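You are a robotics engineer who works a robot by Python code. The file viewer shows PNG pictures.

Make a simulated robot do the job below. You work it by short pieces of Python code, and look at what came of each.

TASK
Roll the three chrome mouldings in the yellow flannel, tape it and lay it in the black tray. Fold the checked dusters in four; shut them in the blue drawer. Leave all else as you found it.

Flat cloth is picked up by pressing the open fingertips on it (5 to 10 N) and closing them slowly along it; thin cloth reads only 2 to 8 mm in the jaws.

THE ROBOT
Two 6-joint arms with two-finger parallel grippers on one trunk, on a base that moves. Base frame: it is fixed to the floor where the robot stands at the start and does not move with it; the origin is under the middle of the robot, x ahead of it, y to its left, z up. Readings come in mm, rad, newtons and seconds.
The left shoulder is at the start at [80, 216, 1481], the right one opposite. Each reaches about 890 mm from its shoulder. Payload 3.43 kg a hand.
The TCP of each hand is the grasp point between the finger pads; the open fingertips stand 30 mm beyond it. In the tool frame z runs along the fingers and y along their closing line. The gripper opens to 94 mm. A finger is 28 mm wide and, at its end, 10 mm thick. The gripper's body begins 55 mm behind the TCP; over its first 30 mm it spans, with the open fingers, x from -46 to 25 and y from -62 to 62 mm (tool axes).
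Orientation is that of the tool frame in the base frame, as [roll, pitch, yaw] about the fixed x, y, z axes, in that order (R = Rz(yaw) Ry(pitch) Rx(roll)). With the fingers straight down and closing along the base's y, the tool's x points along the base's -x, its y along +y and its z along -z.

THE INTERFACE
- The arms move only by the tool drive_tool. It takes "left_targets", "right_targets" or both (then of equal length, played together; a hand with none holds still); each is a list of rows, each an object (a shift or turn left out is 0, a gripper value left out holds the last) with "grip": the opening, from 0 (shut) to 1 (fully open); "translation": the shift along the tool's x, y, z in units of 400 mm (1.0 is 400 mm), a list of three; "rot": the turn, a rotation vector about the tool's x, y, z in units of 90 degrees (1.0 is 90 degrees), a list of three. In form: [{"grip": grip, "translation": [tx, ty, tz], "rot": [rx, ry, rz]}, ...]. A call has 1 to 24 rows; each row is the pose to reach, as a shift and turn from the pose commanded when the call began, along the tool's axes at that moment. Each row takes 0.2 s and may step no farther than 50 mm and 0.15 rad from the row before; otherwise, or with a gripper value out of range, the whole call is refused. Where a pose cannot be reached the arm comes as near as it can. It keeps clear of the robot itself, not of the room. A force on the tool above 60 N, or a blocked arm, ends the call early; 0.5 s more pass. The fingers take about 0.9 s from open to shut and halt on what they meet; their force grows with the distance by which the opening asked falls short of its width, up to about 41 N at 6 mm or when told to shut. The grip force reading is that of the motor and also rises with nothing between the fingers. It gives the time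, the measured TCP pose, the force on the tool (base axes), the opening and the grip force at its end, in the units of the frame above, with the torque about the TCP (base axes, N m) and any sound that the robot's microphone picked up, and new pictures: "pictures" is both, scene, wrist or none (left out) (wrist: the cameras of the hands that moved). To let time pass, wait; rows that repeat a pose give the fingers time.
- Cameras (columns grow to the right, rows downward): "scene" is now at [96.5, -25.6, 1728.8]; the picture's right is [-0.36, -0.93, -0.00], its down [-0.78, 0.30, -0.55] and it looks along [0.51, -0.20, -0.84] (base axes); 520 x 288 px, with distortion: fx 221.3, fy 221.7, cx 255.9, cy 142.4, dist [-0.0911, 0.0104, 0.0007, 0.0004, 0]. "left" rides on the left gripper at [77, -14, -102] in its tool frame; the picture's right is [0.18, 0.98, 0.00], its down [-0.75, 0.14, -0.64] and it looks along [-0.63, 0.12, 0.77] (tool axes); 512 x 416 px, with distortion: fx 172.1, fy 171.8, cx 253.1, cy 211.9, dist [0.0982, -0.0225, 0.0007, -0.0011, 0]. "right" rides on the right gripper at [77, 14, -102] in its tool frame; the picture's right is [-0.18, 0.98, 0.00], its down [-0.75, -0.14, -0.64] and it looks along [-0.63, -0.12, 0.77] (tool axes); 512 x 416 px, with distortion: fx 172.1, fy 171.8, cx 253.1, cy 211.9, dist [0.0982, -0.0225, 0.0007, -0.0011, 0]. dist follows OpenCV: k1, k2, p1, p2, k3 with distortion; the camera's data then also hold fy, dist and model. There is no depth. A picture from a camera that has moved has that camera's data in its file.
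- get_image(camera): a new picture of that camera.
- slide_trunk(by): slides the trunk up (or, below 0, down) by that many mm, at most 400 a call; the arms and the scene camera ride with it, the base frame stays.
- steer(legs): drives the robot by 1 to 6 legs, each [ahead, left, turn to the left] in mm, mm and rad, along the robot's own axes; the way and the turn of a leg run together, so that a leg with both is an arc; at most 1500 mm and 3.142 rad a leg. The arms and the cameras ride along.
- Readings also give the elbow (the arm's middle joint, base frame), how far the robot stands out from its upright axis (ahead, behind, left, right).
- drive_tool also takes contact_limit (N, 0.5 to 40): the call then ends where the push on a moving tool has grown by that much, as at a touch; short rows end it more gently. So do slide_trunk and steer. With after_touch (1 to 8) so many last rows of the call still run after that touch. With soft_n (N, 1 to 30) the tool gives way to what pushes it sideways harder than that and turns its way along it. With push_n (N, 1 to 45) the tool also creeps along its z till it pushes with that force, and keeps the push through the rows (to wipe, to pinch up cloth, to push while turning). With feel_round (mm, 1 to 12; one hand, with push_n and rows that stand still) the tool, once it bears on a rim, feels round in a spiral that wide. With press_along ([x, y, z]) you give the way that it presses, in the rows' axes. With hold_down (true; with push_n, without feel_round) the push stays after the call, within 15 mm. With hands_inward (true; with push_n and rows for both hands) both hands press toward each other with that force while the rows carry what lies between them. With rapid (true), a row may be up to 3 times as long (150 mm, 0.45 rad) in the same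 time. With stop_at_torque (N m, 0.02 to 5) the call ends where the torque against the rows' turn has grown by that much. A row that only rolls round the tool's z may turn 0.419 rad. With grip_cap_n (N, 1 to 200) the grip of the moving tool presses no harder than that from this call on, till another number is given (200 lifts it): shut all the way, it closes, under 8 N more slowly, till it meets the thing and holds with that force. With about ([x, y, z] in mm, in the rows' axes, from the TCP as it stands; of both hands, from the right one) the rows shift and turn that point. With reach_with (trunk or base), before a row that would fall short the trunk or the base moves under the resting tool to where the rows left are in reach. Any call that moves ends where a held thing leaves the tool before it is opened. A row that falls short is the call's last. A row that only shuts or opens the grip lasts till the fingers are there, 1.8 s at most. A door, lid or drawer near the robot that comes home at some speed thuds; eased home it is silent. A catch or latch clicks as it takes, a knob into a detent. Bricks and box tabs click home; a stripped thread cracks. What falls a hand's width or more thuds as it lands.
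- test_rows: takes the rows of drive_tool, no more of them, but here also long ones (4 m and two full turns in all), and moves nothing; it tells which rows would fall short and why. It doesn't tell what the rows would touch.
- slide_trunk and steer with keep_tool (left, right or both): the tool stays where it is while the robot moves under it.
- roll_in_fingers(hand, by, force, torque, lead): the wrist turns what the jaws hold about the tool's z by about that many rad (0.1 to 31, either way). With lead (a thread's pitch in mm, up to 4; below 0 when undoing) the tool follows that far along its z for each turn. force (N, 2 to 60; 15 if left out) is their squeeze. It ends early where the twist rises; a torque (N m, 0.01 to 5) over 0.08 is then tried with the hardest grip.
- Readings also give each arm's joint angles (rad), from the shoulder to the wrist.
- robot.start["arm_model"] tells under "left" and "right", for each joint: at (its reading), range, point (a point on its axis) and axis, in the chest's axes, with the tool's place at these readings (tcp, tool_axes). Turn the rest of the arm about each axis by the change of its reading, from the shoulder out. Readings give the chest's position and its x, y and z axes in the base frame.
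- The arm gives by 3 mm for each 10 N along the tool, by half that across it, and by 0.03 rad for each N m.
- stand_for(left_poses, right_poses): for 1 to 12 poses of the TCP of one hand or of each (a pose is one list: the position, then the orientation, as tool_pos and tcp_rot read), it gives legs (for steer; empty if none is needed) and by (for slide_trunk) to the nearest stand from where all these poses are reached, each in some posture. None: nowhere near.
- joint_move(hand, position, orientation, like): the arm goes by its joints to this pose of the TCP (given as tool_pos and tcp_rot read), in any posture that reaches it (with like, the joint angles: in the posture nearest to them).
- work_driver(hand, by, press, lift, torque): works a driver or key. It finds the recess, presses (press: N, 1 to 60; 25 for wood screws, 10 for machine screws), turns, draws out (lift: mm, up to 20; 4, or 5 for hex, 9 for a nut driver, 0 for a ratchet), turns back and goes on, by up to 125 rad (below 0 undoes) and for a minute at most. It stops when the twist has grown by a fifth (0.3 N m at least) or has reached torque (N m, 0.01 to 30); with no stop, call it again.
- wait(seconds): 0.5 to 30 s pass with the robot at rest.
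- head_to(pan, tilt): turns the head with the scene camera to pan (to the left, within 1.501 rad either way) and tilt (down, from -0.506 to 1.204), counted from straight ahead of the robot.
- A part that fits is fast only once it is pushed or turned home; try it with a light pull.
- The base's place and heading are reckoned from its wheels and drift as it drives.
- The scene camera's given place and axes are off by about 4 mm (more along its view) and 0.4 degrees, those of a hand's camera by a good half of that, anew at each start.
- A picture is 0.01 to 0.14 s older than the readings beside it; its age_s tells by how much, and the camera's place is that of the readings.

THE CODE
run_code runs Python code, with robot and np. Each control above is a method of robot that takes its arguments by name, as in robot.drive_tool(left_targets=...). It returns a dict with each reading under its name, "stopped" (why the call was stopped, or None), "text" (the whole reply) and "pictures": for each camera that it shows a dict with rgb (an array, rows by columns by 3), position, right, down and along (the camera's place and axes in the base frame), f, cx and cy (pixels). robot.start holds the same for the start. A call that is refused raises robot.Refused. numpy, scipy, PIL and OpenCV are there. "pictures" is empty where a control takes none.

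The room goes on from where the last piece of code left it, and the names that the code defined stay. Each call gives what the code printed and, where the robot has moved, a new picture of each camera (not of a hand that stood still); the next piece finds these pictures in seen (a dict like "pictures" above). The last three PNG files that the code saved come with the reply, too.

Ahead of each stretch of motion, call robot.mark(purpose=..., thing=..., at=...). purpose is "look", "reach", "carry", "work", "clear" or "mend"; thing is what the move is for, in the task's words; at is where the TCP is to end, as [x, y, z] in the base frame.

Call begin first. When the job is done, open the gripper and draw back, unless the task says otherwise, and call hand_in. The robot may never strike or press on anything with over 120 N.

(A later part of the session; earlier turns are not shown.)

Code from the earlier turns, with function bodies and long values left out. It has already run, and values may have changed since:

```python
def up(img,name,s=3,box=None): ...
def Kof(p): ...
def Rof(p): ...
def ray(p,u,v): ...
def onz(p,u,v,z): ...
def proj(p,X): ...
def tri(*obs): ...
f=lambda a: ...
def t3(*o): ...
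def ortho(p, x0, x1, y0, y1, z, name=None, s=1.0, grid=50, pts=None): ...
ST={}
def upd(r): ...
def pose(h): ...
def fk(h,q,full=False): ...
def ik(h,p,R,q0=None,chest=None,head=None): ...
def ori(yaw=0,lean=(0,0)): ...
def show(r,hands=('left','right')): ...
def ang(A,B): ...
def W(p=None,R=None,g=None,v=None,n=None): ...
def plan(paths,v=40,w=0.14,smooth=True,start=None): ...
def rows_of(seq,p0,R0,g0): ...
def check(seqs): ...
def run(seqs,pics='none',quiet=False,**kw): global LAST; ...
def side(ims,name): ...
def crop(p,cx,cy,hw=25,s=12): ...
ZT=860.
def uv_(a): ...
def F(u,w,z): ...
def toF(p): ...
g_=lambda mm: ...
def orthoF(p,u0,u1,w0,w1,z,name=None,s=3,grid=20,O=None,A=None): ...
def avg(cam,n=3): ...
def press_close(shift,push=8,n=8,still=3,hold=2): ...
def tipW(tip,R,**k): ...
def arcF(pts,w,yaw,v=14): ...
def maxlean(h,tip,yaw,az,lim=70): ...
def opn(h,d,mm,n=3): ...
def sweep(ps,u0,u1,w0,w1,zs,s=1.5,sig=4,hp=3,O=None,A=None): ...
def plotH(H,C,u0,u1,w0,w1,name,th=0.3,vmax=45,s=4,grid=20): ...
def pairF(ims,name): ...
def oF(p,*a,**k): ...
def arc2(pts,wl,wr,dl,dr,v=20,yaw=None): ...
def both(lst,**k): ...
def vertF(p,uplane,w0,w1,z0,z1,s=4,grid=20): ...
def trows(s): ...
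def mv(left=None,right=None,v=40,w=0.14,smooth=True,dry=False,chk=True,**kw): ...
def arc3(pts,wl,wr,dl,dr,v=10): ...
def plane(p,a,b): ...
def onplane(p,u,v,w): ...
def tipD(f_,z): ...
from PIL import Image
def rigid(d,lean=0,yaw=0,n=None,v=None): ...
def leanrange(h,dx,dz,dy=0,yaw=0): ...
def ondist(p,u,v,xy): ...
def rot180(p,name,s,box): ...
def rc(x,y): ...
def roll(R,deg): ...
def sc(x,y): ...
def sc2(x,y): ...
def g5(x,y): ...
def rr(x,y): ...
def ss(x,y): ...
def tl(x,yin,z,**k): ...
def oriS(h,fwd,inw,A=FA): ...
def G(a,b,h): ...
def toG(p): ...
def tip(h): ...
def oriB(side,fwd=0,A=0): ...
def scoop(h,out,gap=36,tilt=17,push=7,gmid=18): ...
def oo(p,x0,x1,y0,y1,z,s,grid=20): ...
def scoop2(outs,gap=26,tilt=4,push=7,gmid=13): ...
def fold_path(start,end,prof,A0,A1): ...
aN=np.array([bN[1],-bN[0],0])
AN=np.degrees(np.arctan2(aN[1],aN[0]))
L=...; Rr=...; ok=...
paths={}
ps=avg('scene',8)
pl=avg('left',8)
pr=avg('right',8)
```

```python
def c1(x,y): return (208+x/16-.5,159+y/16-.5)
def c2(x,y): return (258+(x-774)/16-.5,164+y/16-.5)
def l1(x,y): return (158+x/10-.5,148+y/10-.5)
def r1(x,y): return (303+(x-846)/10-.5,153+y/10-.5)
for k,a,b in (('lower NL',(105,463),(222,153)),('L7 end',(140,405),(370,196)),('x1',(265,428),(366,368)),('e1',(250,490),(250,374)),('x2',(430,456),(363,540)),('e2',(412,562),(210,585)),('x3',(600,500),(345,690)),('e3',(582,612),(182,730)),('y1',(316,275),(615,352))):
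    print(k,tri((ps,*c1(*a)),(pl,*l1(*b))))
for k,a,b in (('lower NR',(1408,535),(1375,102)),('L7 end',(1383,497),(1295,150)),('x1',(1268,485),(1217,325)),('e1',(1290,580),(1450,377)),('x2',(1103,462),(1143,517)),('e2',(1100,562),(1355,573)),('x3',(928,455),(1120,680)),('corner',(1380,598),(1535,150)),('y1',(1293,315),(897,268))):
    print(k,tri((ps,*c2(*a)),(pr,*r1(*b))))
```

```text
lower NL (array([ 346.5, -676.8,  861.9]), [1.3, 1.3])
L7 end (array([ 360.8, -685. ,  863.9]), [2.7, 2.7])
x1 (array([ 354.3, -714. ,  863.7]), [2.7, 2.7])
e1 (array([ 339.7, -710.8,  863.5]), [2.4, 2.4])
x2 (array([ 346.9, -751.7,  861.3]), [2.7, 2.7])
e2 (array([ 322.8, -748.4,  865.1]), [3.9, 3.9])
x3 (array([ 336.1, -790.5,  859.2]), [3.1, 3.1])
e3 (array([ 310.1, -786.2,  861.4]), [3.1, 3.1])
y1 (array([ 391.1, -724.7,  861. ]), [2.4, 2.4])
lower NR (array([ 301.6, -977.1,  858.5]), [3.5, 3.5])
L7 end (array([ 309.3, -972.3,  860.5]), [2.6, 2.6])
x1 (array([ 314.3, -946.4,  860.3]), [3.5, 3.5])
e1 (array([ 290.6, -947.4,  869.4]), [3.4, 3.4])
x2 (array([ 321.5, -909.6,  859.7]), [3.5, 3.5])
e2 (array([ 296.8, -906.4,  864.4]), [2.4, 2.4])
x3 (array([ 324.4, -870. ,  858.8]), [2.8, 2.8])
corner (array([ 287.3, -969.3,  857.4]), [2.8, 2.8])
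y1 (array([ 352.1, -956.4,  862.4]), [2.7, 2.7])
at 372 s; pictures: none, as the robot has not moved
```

```python
RLq=oriS('left',5,0,-14);RRq=oriS('right',4,0,-8)
TL=np.array([322,-783,ZT]);TR=np.array([298,-941,ZT])
robot.mark(purpose='mend',thing='red checked duster: even out the first fold',at=[298,-941,893])
L=[tipW(TL+[10,20,65],oriS('left',14,0,-12),g=g_(30)),tipW(TL+[0,0,20],RLq,v=18)]
Rr=[tipW(TR+[10,-15,60],oriS('right',14,0,-8),g=g_(30)),tipW(TR+[0,0,24],RRq,v=18)]
if mv(left=L,right=Rr,dry=True,v=30):
    r=mv(left=L,right=Rr,v=30)
    pl=avg('left',4);pr=avg('right',4)
    side([oo(pl,270,380,-830,-700,ZT+2,6,10),oo(pr,260,370,-1000,-890,ZT+2,6,10)],'a.png')
    side([np.array(Image.fromarray(p['rgb'][80:245,170:350]).resize((900,825),Image.LANCZOS)) for p in (pl,pr)],'b.png')
    print(tip('left'),tip('right'))
```

```text
every row is in reach
check left 8 rows; bad [] max joint step 0.19 end q [-0.75, -0.3, 0.0, 2.15, -0.05, -1.77, -1.03]
check right 8 rows; bad [] max joint step 0.13 end q [-0.57, -0.44, 0.0, 2.26, -0.04, -1.76, -0.92]
t 374.9 stopped: None
  left [319.1, -782.2, 910.1] [3.053, 0.0, 1.323] F [0.7, 0.9, -0.5] open 31.4 gf 0.0 q [-0.75, -0.31, 0.0, 2.15, -0.05, -1.77, -1.03]
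  right [294.8, -940.5, 914.7] [-3.068, 0.0, -1.714] F [-0.6, 0.1, 3.8] open 32.0 gf 0.0 q [-0.57, -0.45, 0.0, 2.26, -0.04, -1.76, -0.91]
  >> left joints allow a turn about the tool's z of: [1.92, -4.014] | right joints allow a turn about the tool's z of: [3.84, -2.094]
[ 321.67322929 -782.85101642  880.21765289] [ 296.98320857 -940.81479832  884.78120152]
at 375 s; pictures: scene, right, left, _t.png, a.png, b.png
```

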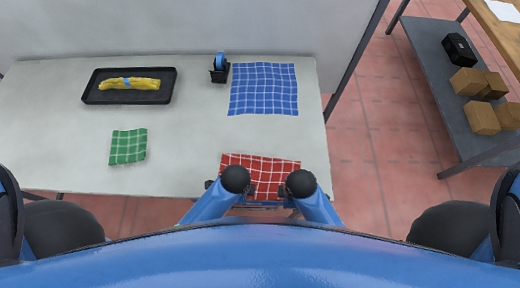

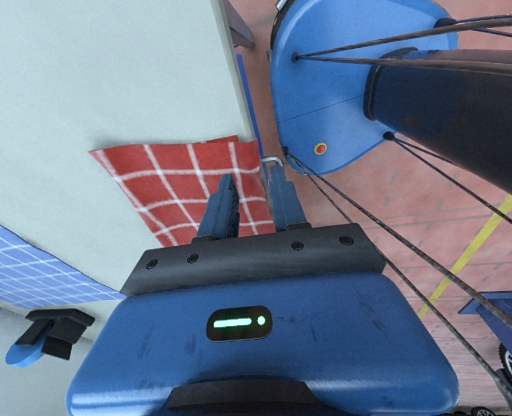

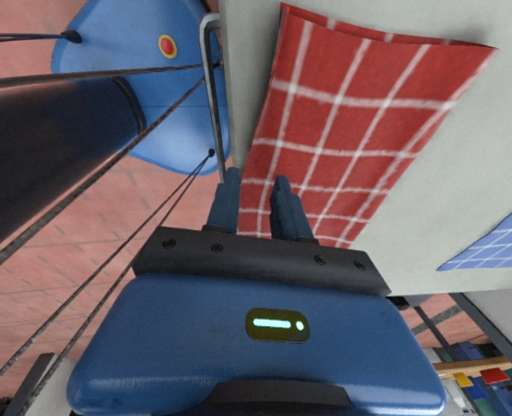

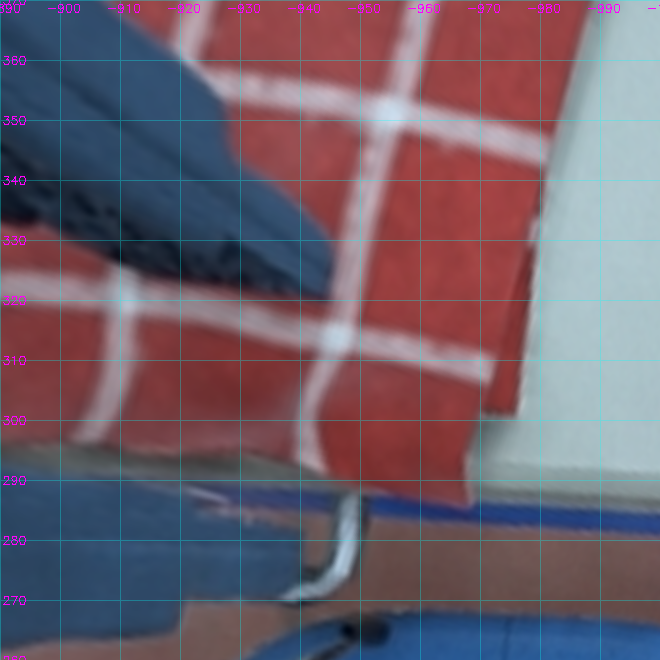

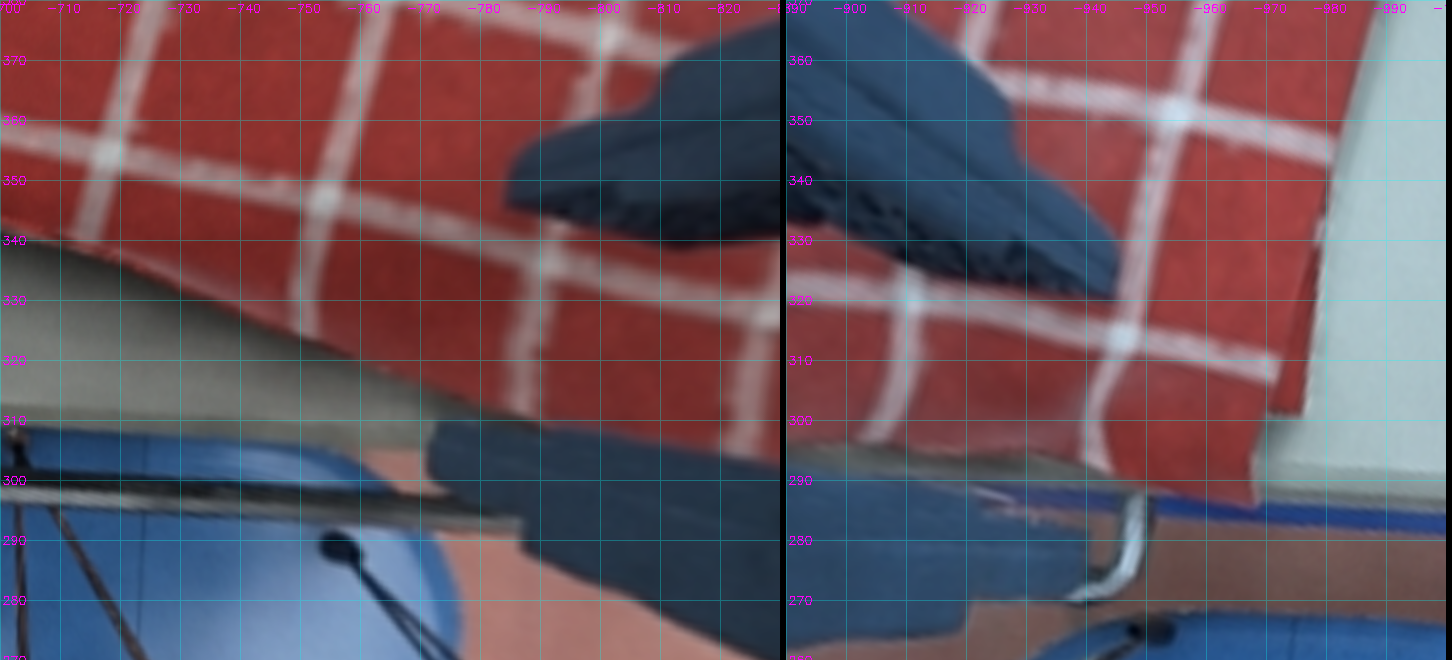

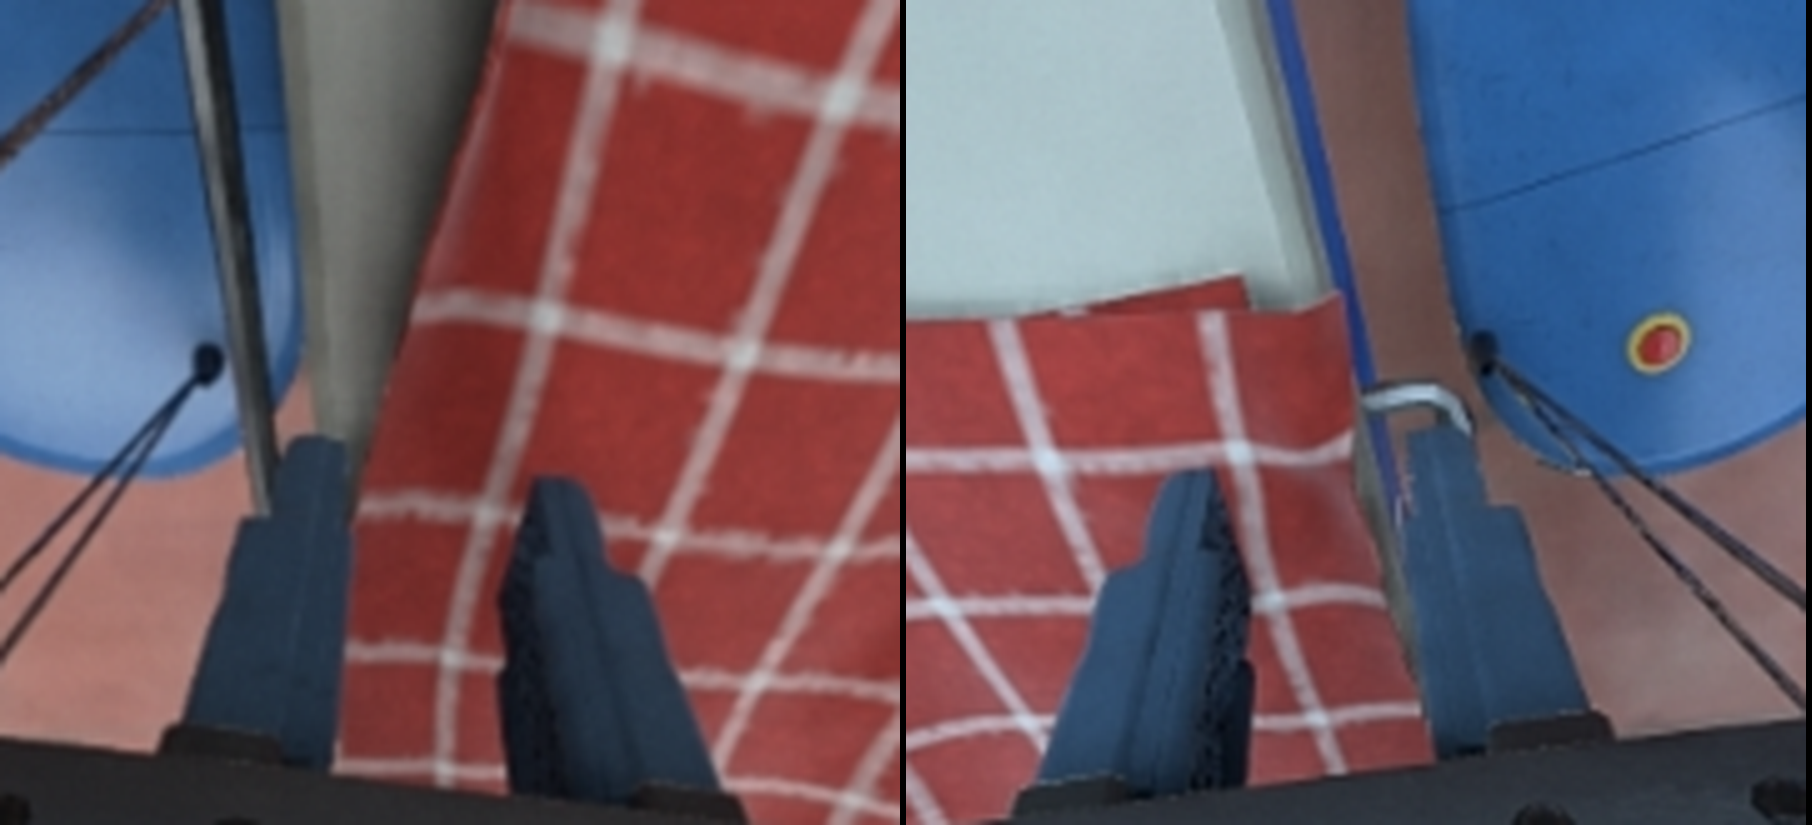

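```python
RLq=oriS('left',3,0,-14);RRq=oriS('right',2.5,0,-8)
r=mv(left=[tipW([321.5,-783,ZT+7],RLq,v=10)],right=[tipW([297.5,-941,ZT+7],RRq,v=10)],quiet=True)
def uvec(A): return np.array([np.cos(np.radians(A)),np.sin(np.radians(A)),0])
r=press_close({'left':uvec(-14)*12,'right':uvec(-8)*12},push=7)
pl=avg('left',3);pr=avg('right',3);print(tip('left'),tip('right'))
side([np.array(Image.fromarray(p['rgb'][80:245,170:350]).resize((900,825),Image.LANCZOS)) for p in (pl,pr)],'b.png')
```

```text
t 378.7 stopped: None
  left [331.5, -785.2, 891.0] [3.086, 0.002, 1.333] F [-2.3, 0.7, 6.4] open 1.9 gf 18.1 q [-0.71, -0.26, 0.0, 2.06, -0.03, -1.75, -1.06]
  right [308.1, -942.4, 893.3] [-3.1, 0.0, -1.707] F [-1.6, 0.8, 6.1] open 2.9 gf 19.0 q [-0.51, -0.4, 0.0, 2.17, -0.02, -1.73, -0.97]
  >> left joints allow a turn about the tool's z of: [1.92, -4.014] | right joints allow a turn about the tool's z of: [3.84, -1.92]
[ 333.10590074 -785.65088385  861.04640612] [ 309.33586703 -942.56937833  863.32594549]
at 379 s; pictures: scene, right, left, b.png
```

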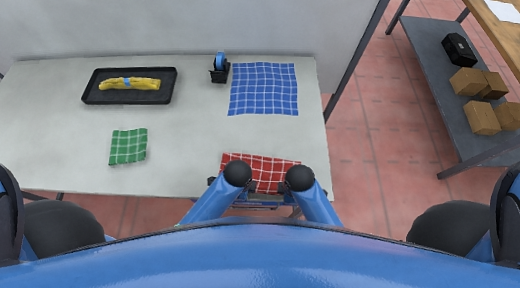

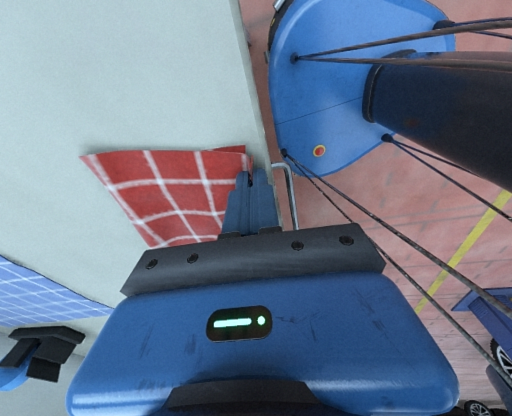

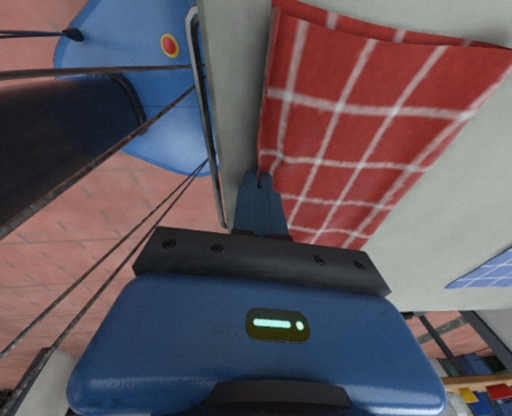

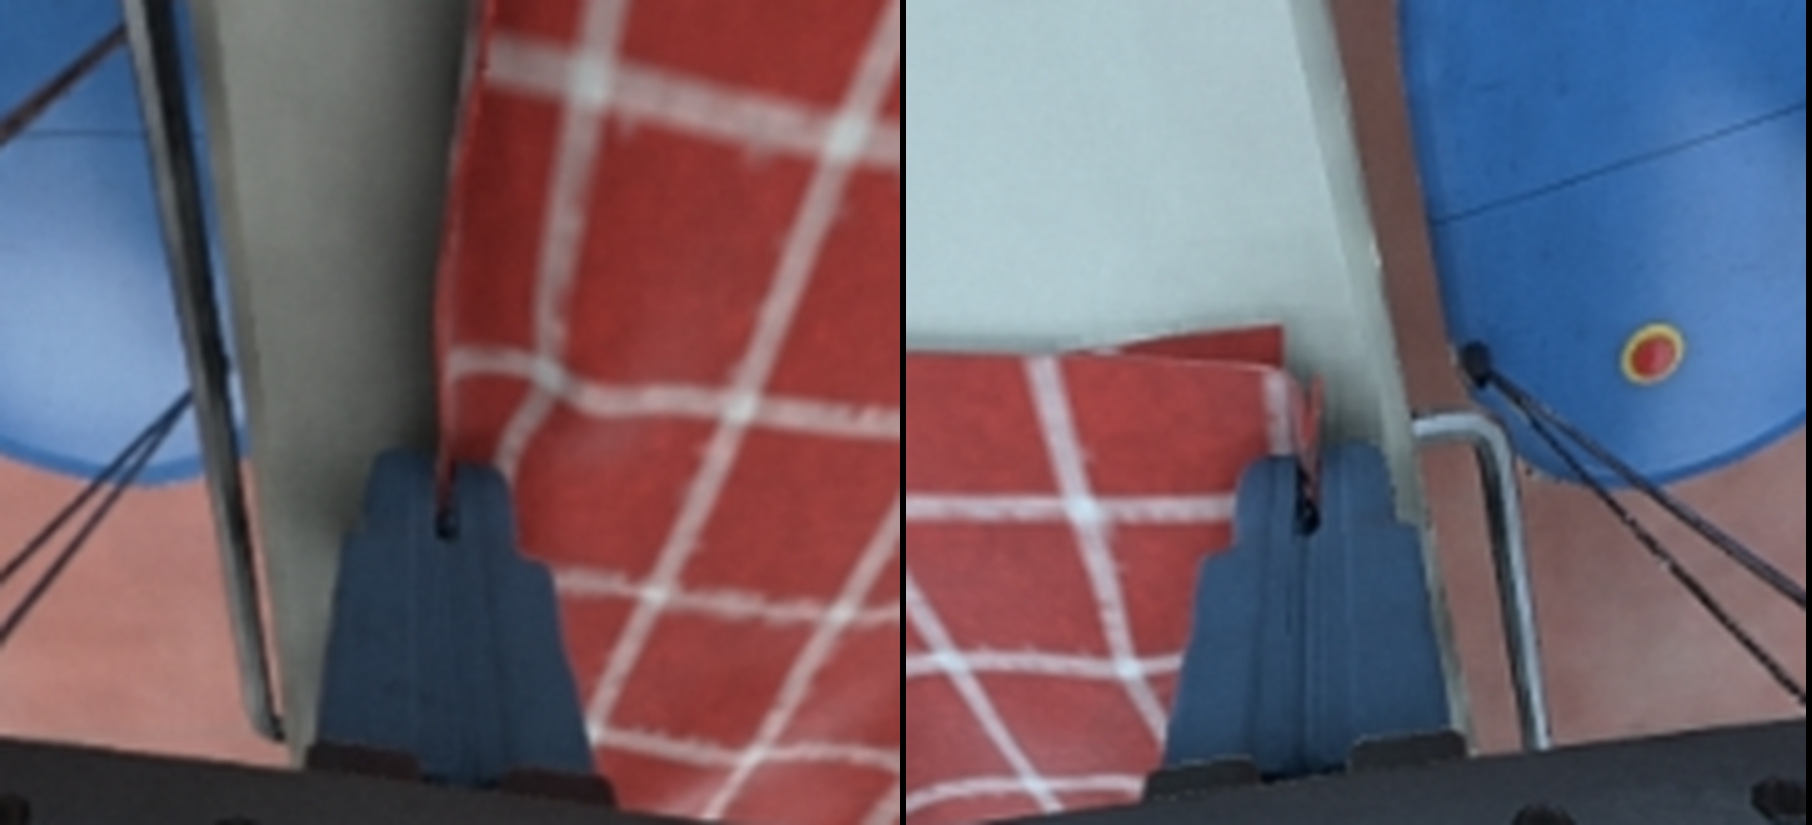

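```python
aQ=uvec(-8.5);tL=tip('left');tR=tip('right');tL[2]=tR[2]=ZT
prof=[(8,35,6),(45,90,16),(105,120,22),(160,112,20),(166,100,18),(122,100,20),(72,70,20),(38,32,16),(27,16,14)]
L=[tipW(tL+aQ*a+[0,0,h+(4 if h>60 else 0)],oriS('left',fw,0,-11)) for a,h,fw in prof]
Rr=[tipW(tR+aQ*a+[0,0,h],oriS('right',fw,0,-8)) for a,h,fw in prof]
if mv(left=L,right=Rr,dry=True,v=22):
    r=mv(left=L,right=Rr,v=22)
    ps=avg('scene',4);pl=avg('left',4);pr=avg('right',4)
    side([np.array(Image.fromarray(p['rgb'][0:245,150:480 if p is pl else 480][:,:330] if p is pl else p['rgb'][0:245,50:380]).resize((990,735),Image.LANCZOS)) for p in (pl,pr)],'b.png')
    side([oo(pl,290,520,-830,-650,ZT+2,3),oo(pr,290,520,-1040,-890,ZT+2,3)],'a.png');print(tip('left'),tip('right'))
```

```text
every row is in reach
check left 23 rows; bad [] max joint step 0.06 end q [-0.74, -0.3, 0.0, 2.12, -0.14, -1.61, -0.99]
check right 23 rows; bad [] max joint step 0.06 end q [-0.57, -0.45, 0.0, 2.22, -0.15, -1.57, -0.92]
t 383.8 stopped: None
  left [353.7, -788.0, 902.5] [2.902, -0.002, 1.372] F [1.1, 0.0, 1.1] open 1.9 gf 18.5 q [-0.74, -0.3, 0.0, 2.11, -0.13, -1.61, -1.0]
  right [329.7, -945.9, 903.5] [-2.904, 0.005, -1.714] F [-1.0, 1.1, 2.1] open 2.6 gf 18.8 q [-0.56, -0.45, 0.0, 2.22, -0.14, -1.57, -0.92]
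  >> left joints allow a turn about the tool's z of: [1.92, -4.014] | right joints allow a turn about the tool's z of: [3.84, -2.094]
[ 360.69050616 -789.34883079  873.35701664] [ 336.70943712 -946.76340227  874.3431427 ]
at 384 s; pictures: scene, right, left, b.png, _t.png, a.png
```

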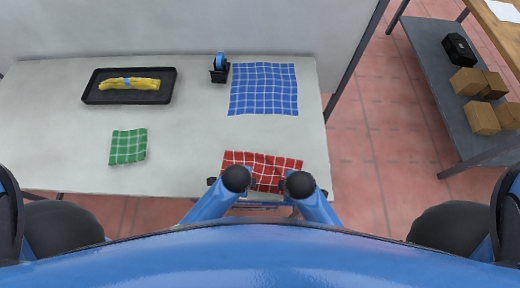

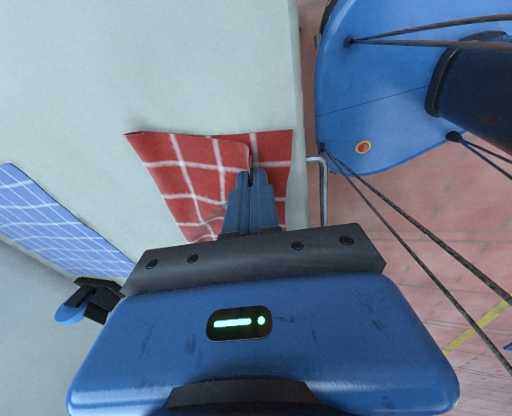

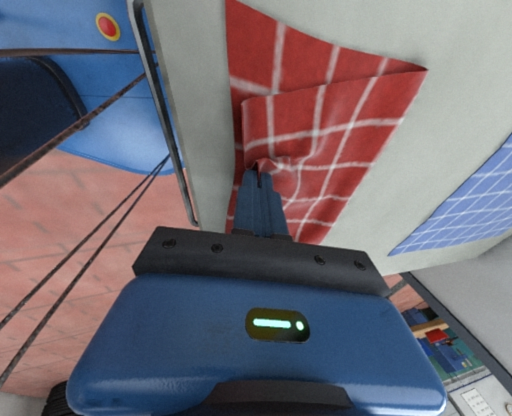

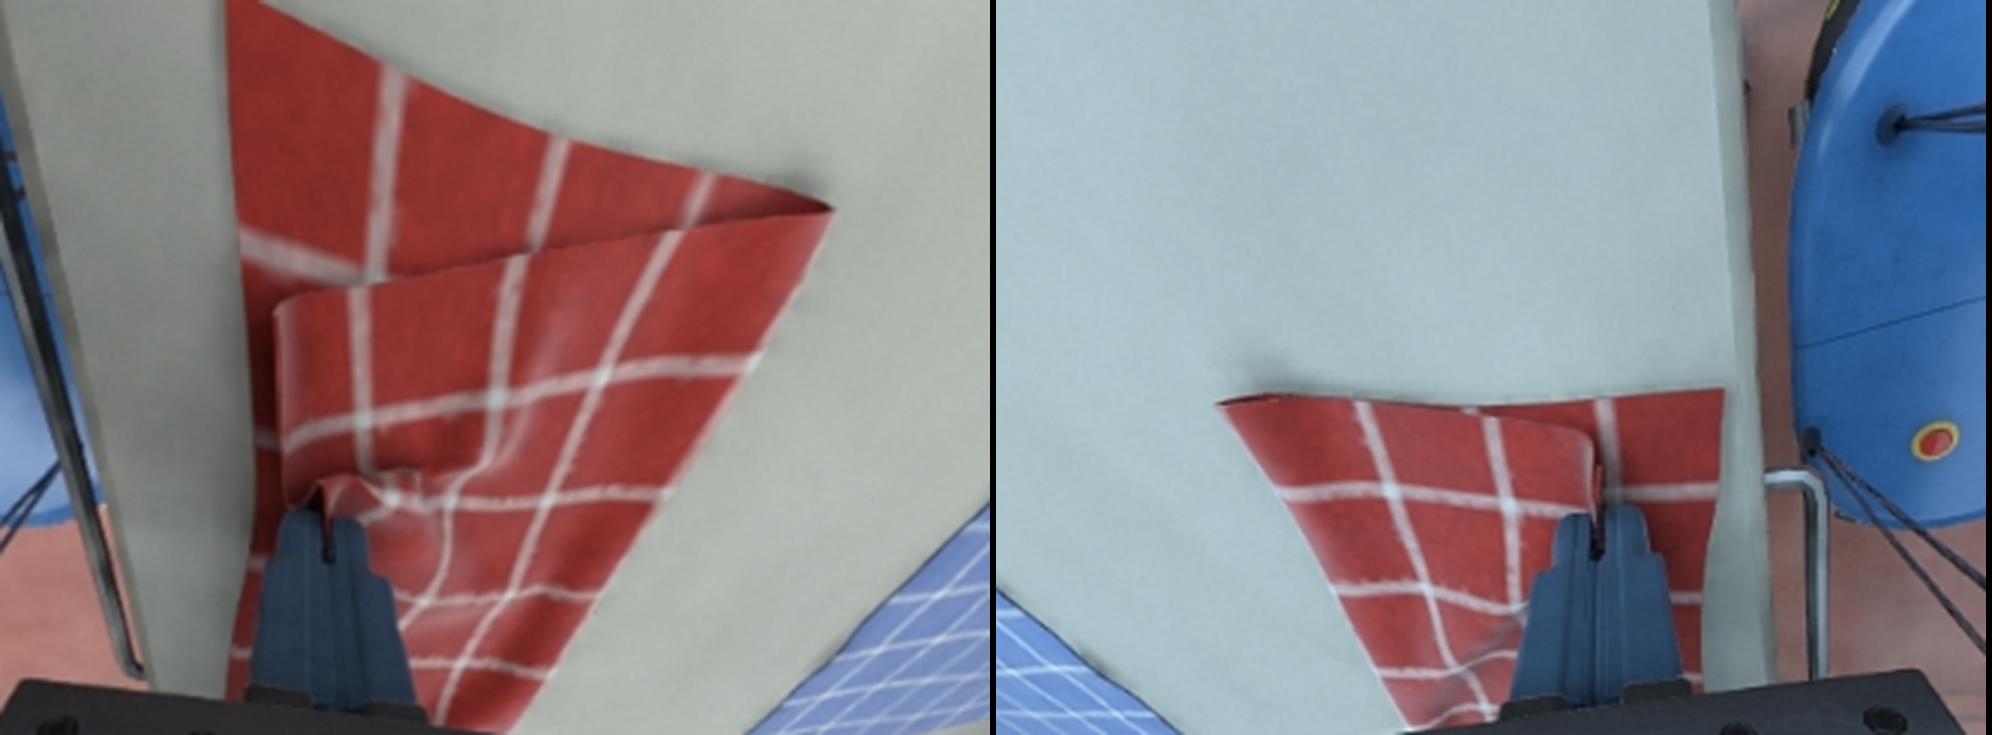

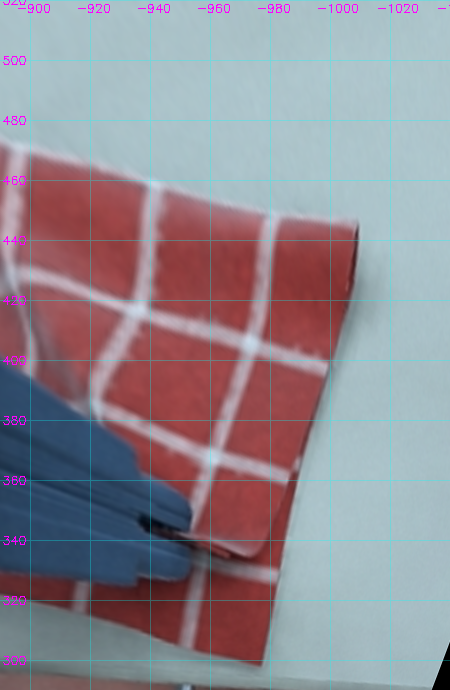

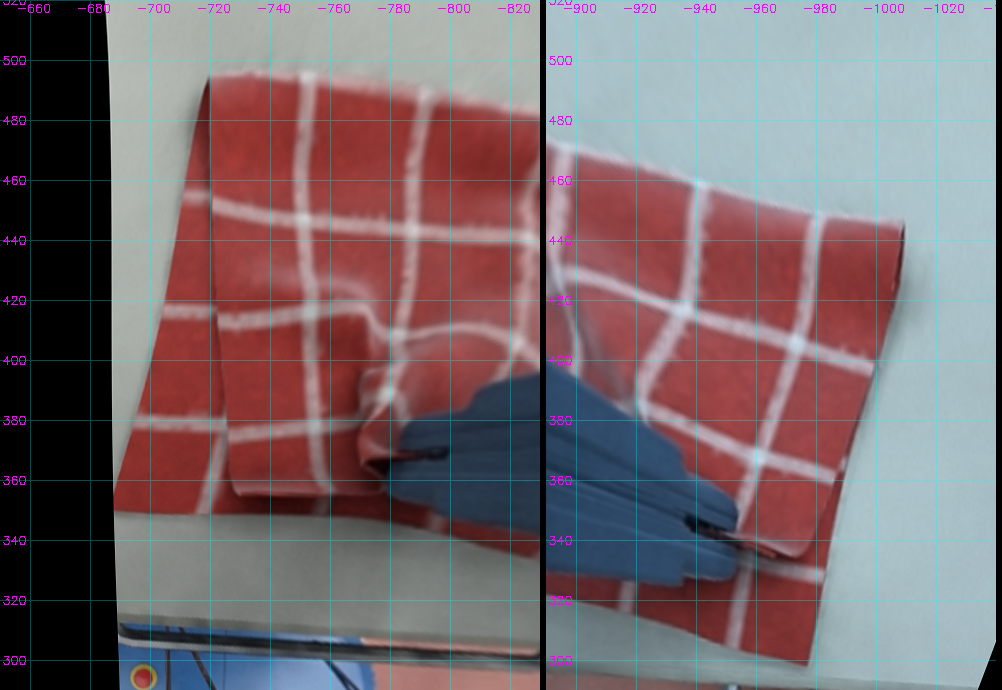

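```python
p,R=pose('left');t0=tip('left')
L=[W(p-aQ*2+[0,0,-3],g=g_(5),n=1),W(p-aQ*14+[0,0,-1],g=g_(30),n=4),W(p-aQ*14+[0,0,25],n=2),tipW([358,-742,ZT+38],oriS('left',4,0,-3),n=3)]
r=mv(left=L)
ps=avg('scene',4);pl=avg('left',5);pr=avg('right',4)
up(pl['rgb'],'b.png',4,(150,30,450,245))
side([oo(pl,300,520,-830,-650,ZT+2,4)],'a.png');print(tip('left'))
```

```text
t 386.4 stopped: None
  left [355.8, -742.2, 927.9] [3.072, 0.005, 1.517] F [-1.0, -0.2, 0.4] open 29.8 gf 0.1 q [-0.53, -0.27, 0.0, 2.18, -0.03, -1.85, -1.06]
  >> left joints allow a turn about the tool's z of: [1.92, -4.014]
[ 357.87503088 -742.46158993  897.97299184]
at 386 s; pictures: scene, left, b.png, _t.png, a.png
```

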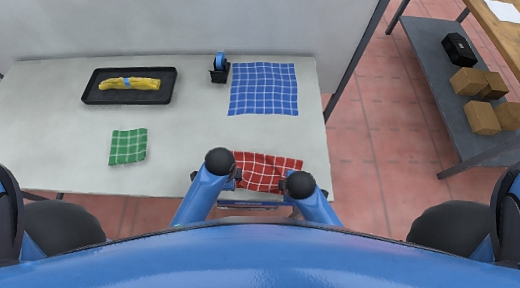

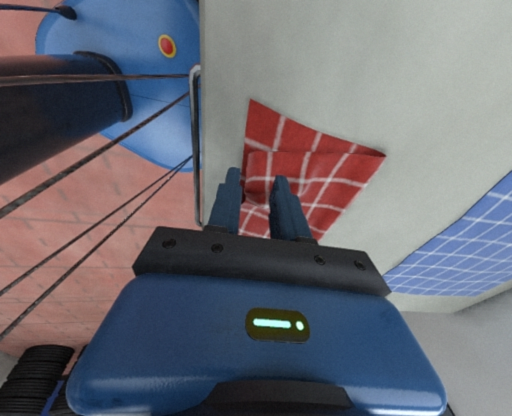

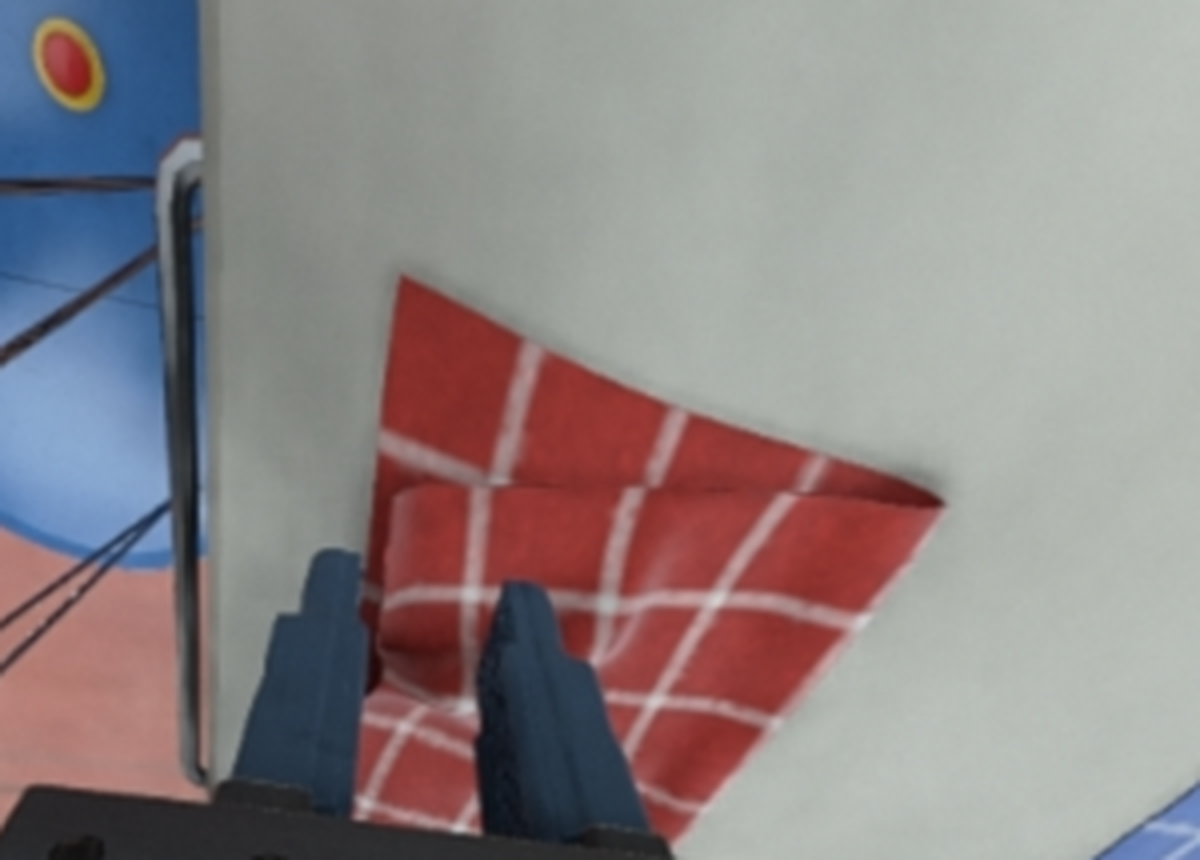

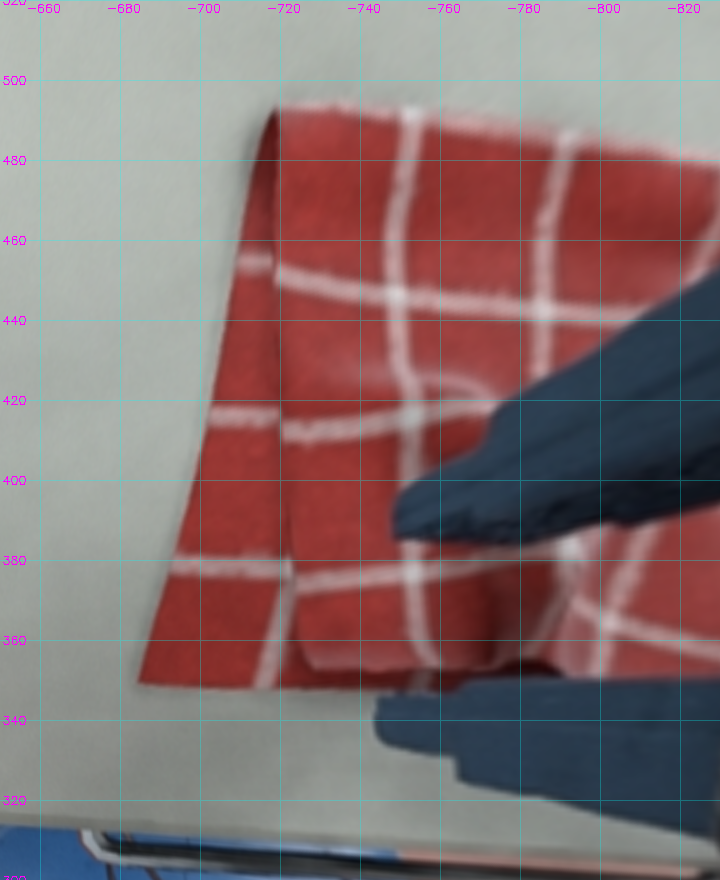

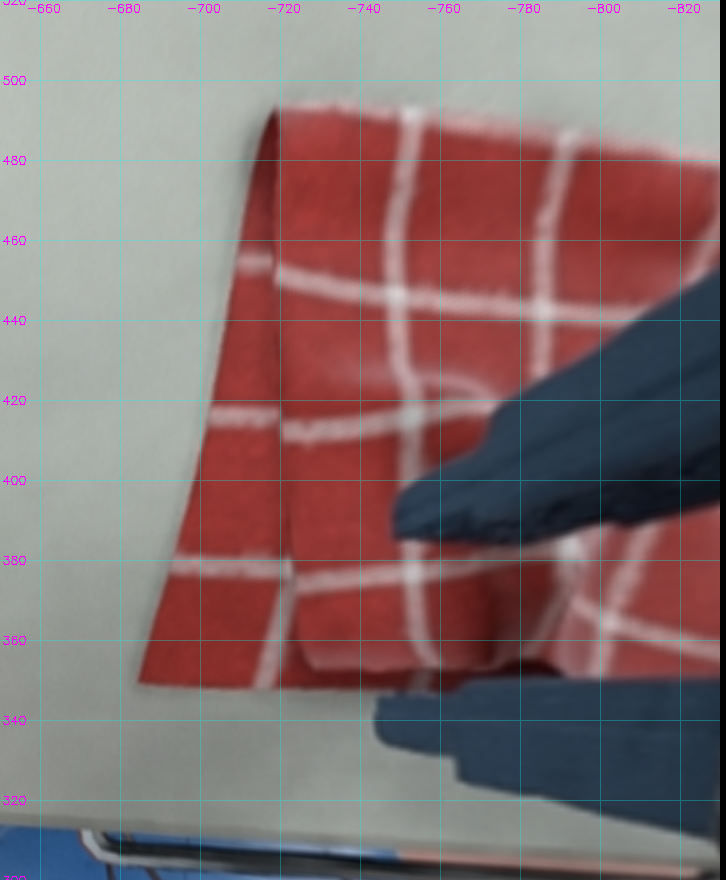

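```python
Rq=oriS('left',0,0,0)
r=mv(left=[tipW([361.5,-741,ZT+9],Rq,v=15)],quiet=True)
r=press_close({'left':uvec(0)*11},push=6)
print(tip('left'))
if ST['left_opening']>1:
    t0=tip('left')
    r=mv(left=[tipW(t0+[0,6,16],oriS('left',4,0,-3),n=2),tipW([t0[0]+2,t0[1]+37,ZT+16],oriS('left',8,0,-10),v=12),tipW([t0[0]+1,t0[1]+39,ZT+11],oriS('left',8,0,-11),n=1)])
ps=avg('scene',4);pl=avg('left',5);pr=avg('right',4)
up(pl['rgb'],'b.png',4,(150,30,450,245))
side([oo(pl,290,520,-830,-650,ZT+2,3),oo(ps,290,520,-1040,-650,ZT+2,3)],'a.png');print(tip('left'))
```

```text
t 389.9 stopped: None
  left [371.8, -741.7, 891.9] [3.136, -0.005, 1.574] F [-1.7, 1.6, 6.7] open 1.9 gf 13.6 q [-0.48, -0.22, 0.0, 2.02, -0.01, -1.81, -1.05]
  >> left joints allow a turn about the tool's z of: [1.92, -4.014]
[ 371.96729733 -741.54946623  861.90084416]
t 391.7 stopped: None
  left [369.1, -701.1, 899.1] [3.004, 0.003, 1.379] F [0.2, -0.6, 2.1] open 1.9 gf 13.1 q [-0.36, -0.35, 0.0, 2.15, -0.03, -1.66, -1.36]
  >> left joints allow a turn about the tool's z of: [1.571, -4.363]
[ 373.12232287 -701.97188224  869.38366207]
at 392 s; pictures: scene, left, b.png, _t.png, a.png
```

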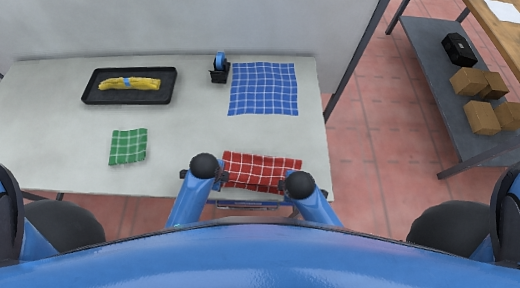

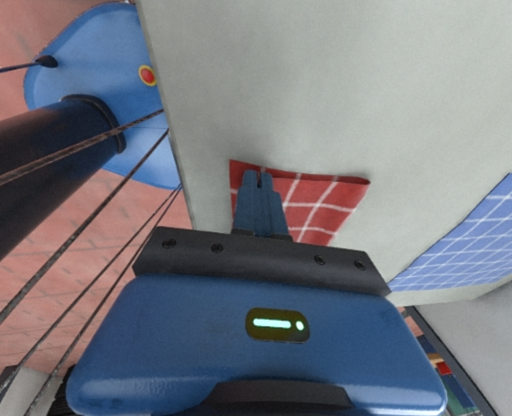

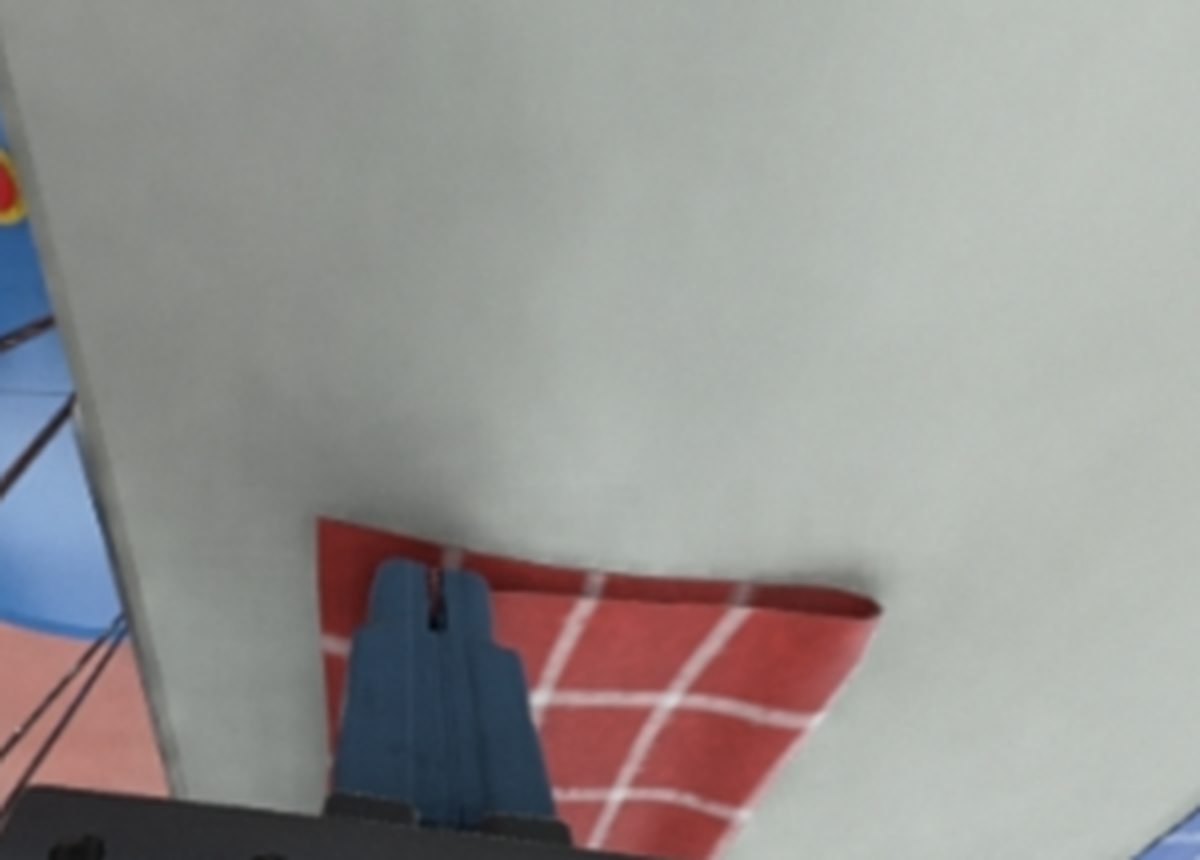

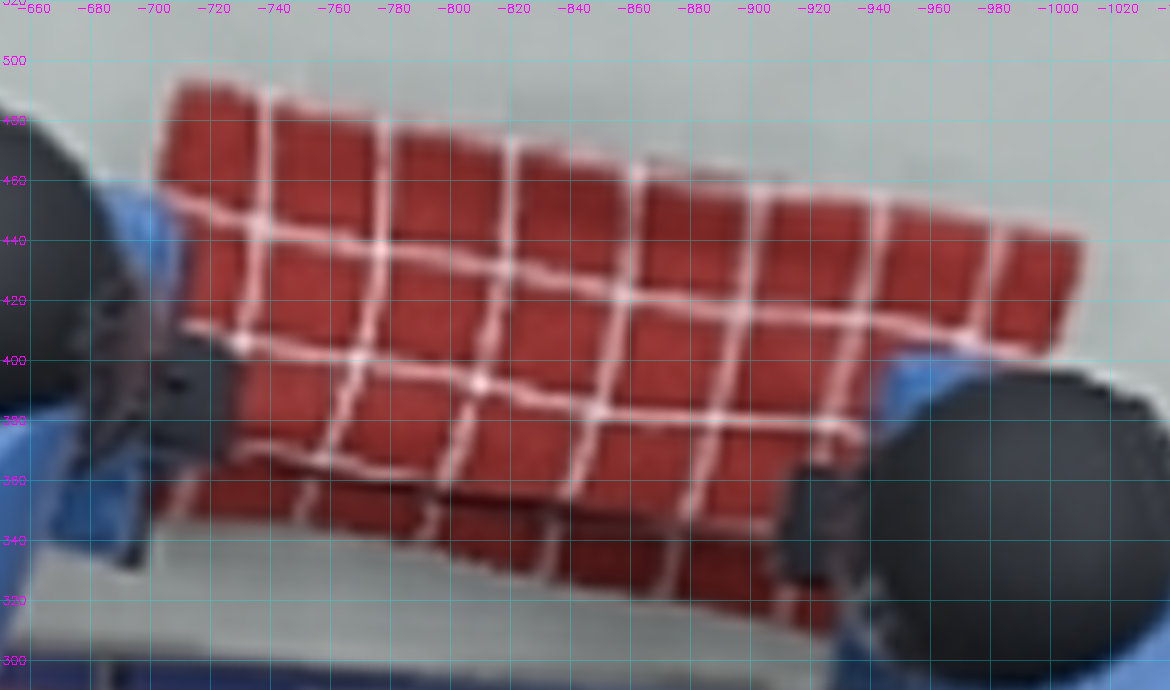

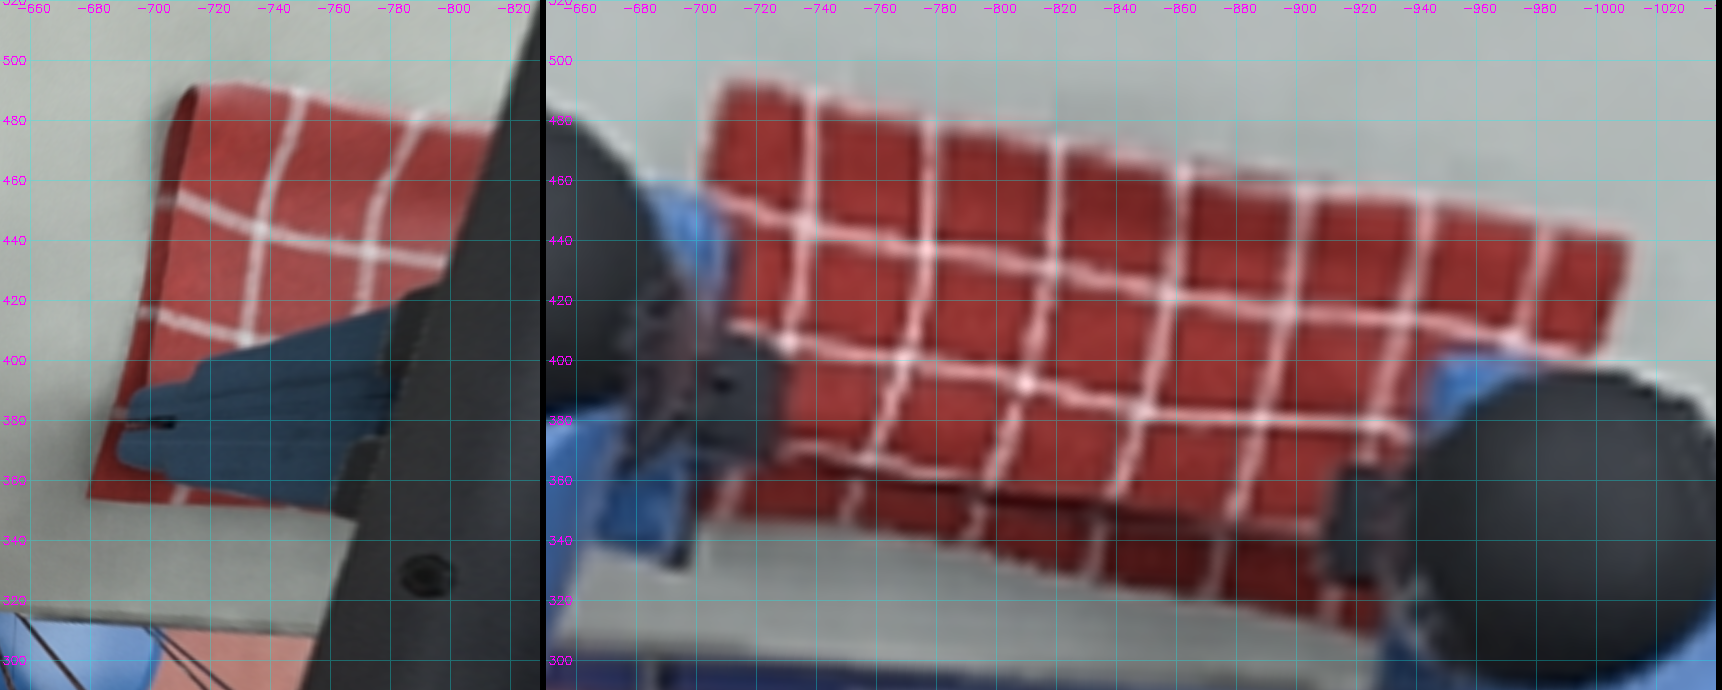

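```python
robot.mark(purpose='clear',thing='red checked duster',at=[380,-1000,925])
paths={}
for h in ('left','right'):
    p,R=pose(h);dz=ZT+9-tip(h)[2]
    paths[h]=[W(p-aQ*1+[0,0,dz],g=g_(5),n=1),W(p-aQ*18+[0,0,dz+3],g=g_(30),n=4),W(p-aQ*30+[0,0,dz+10],n=2),W(p-aQ*28+[0,0,dz+45],n=2)]
AS=-10
paths['left']+=[tipW([400,-630,945],oriS('left',20,12,-8)),tipW([440,-540,955],oriS('left',24,16,-8))]
paths['right']+=[tipW([345,-980,935],ori(35,(14,30)),g=g_(34)),tipW([372,-992,900],oriB(9,0,AS),g=g_(34))]
if mv(**paths,dry=True,v=30):
    r=mv(**paths,v=30)
    ps=avg('scene',5);pl=avg('left',4);pr=avg('right',5)
    up(pr['rgb'],'b.png',4,(150,30,450,245))
    side([oo(pr,270,480,-1040,-900,ZT+3,3.5),oo(ps,270,520,-1040,-650,ZT+3,3)],'a.png');print(tip('right'))
```

```text
every row is in reach
check left 22 rows; bad [] max joint step 0.09 end q [0.6, -0.2, 0.0, 2.22, 0.5, -1.84, -2.15]
check right 22 rows; bad [] max joint step 0.12 end q [-0.07, -0.26, 0.0, 2.18, 0.16, -1.88, 0.26]
t 396.6 stopped: None
  left [429.0, -530.4, 981.3] [2.709, 0.251, 1.316] F [-0.3, 0.0, 0.9] open 30.4 gf 0.1 q [0.6, -0.2, 0.0, 2.22, 0.5, -1.84, -2.15]
  right [370.8, -997.1, 929.2] [2.983, 0.0, 2.969] F [-0.4, 0.7, 3.1] open 32.6 gf 0.0 q [-0.07, -0.27, 0.0, 2.18, 0.16, -1.87, 0.25]
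  >> left joints allow a turn about the tool's z of: [0.698, -5.061] | right joints allow a turn about the tool's z of: [2.618, -3.142]
[ 371.6136662  -992.43253087  899.57648435]
at 397 s; pictures: scene, right, left, b.png, _t.png, a.png
```

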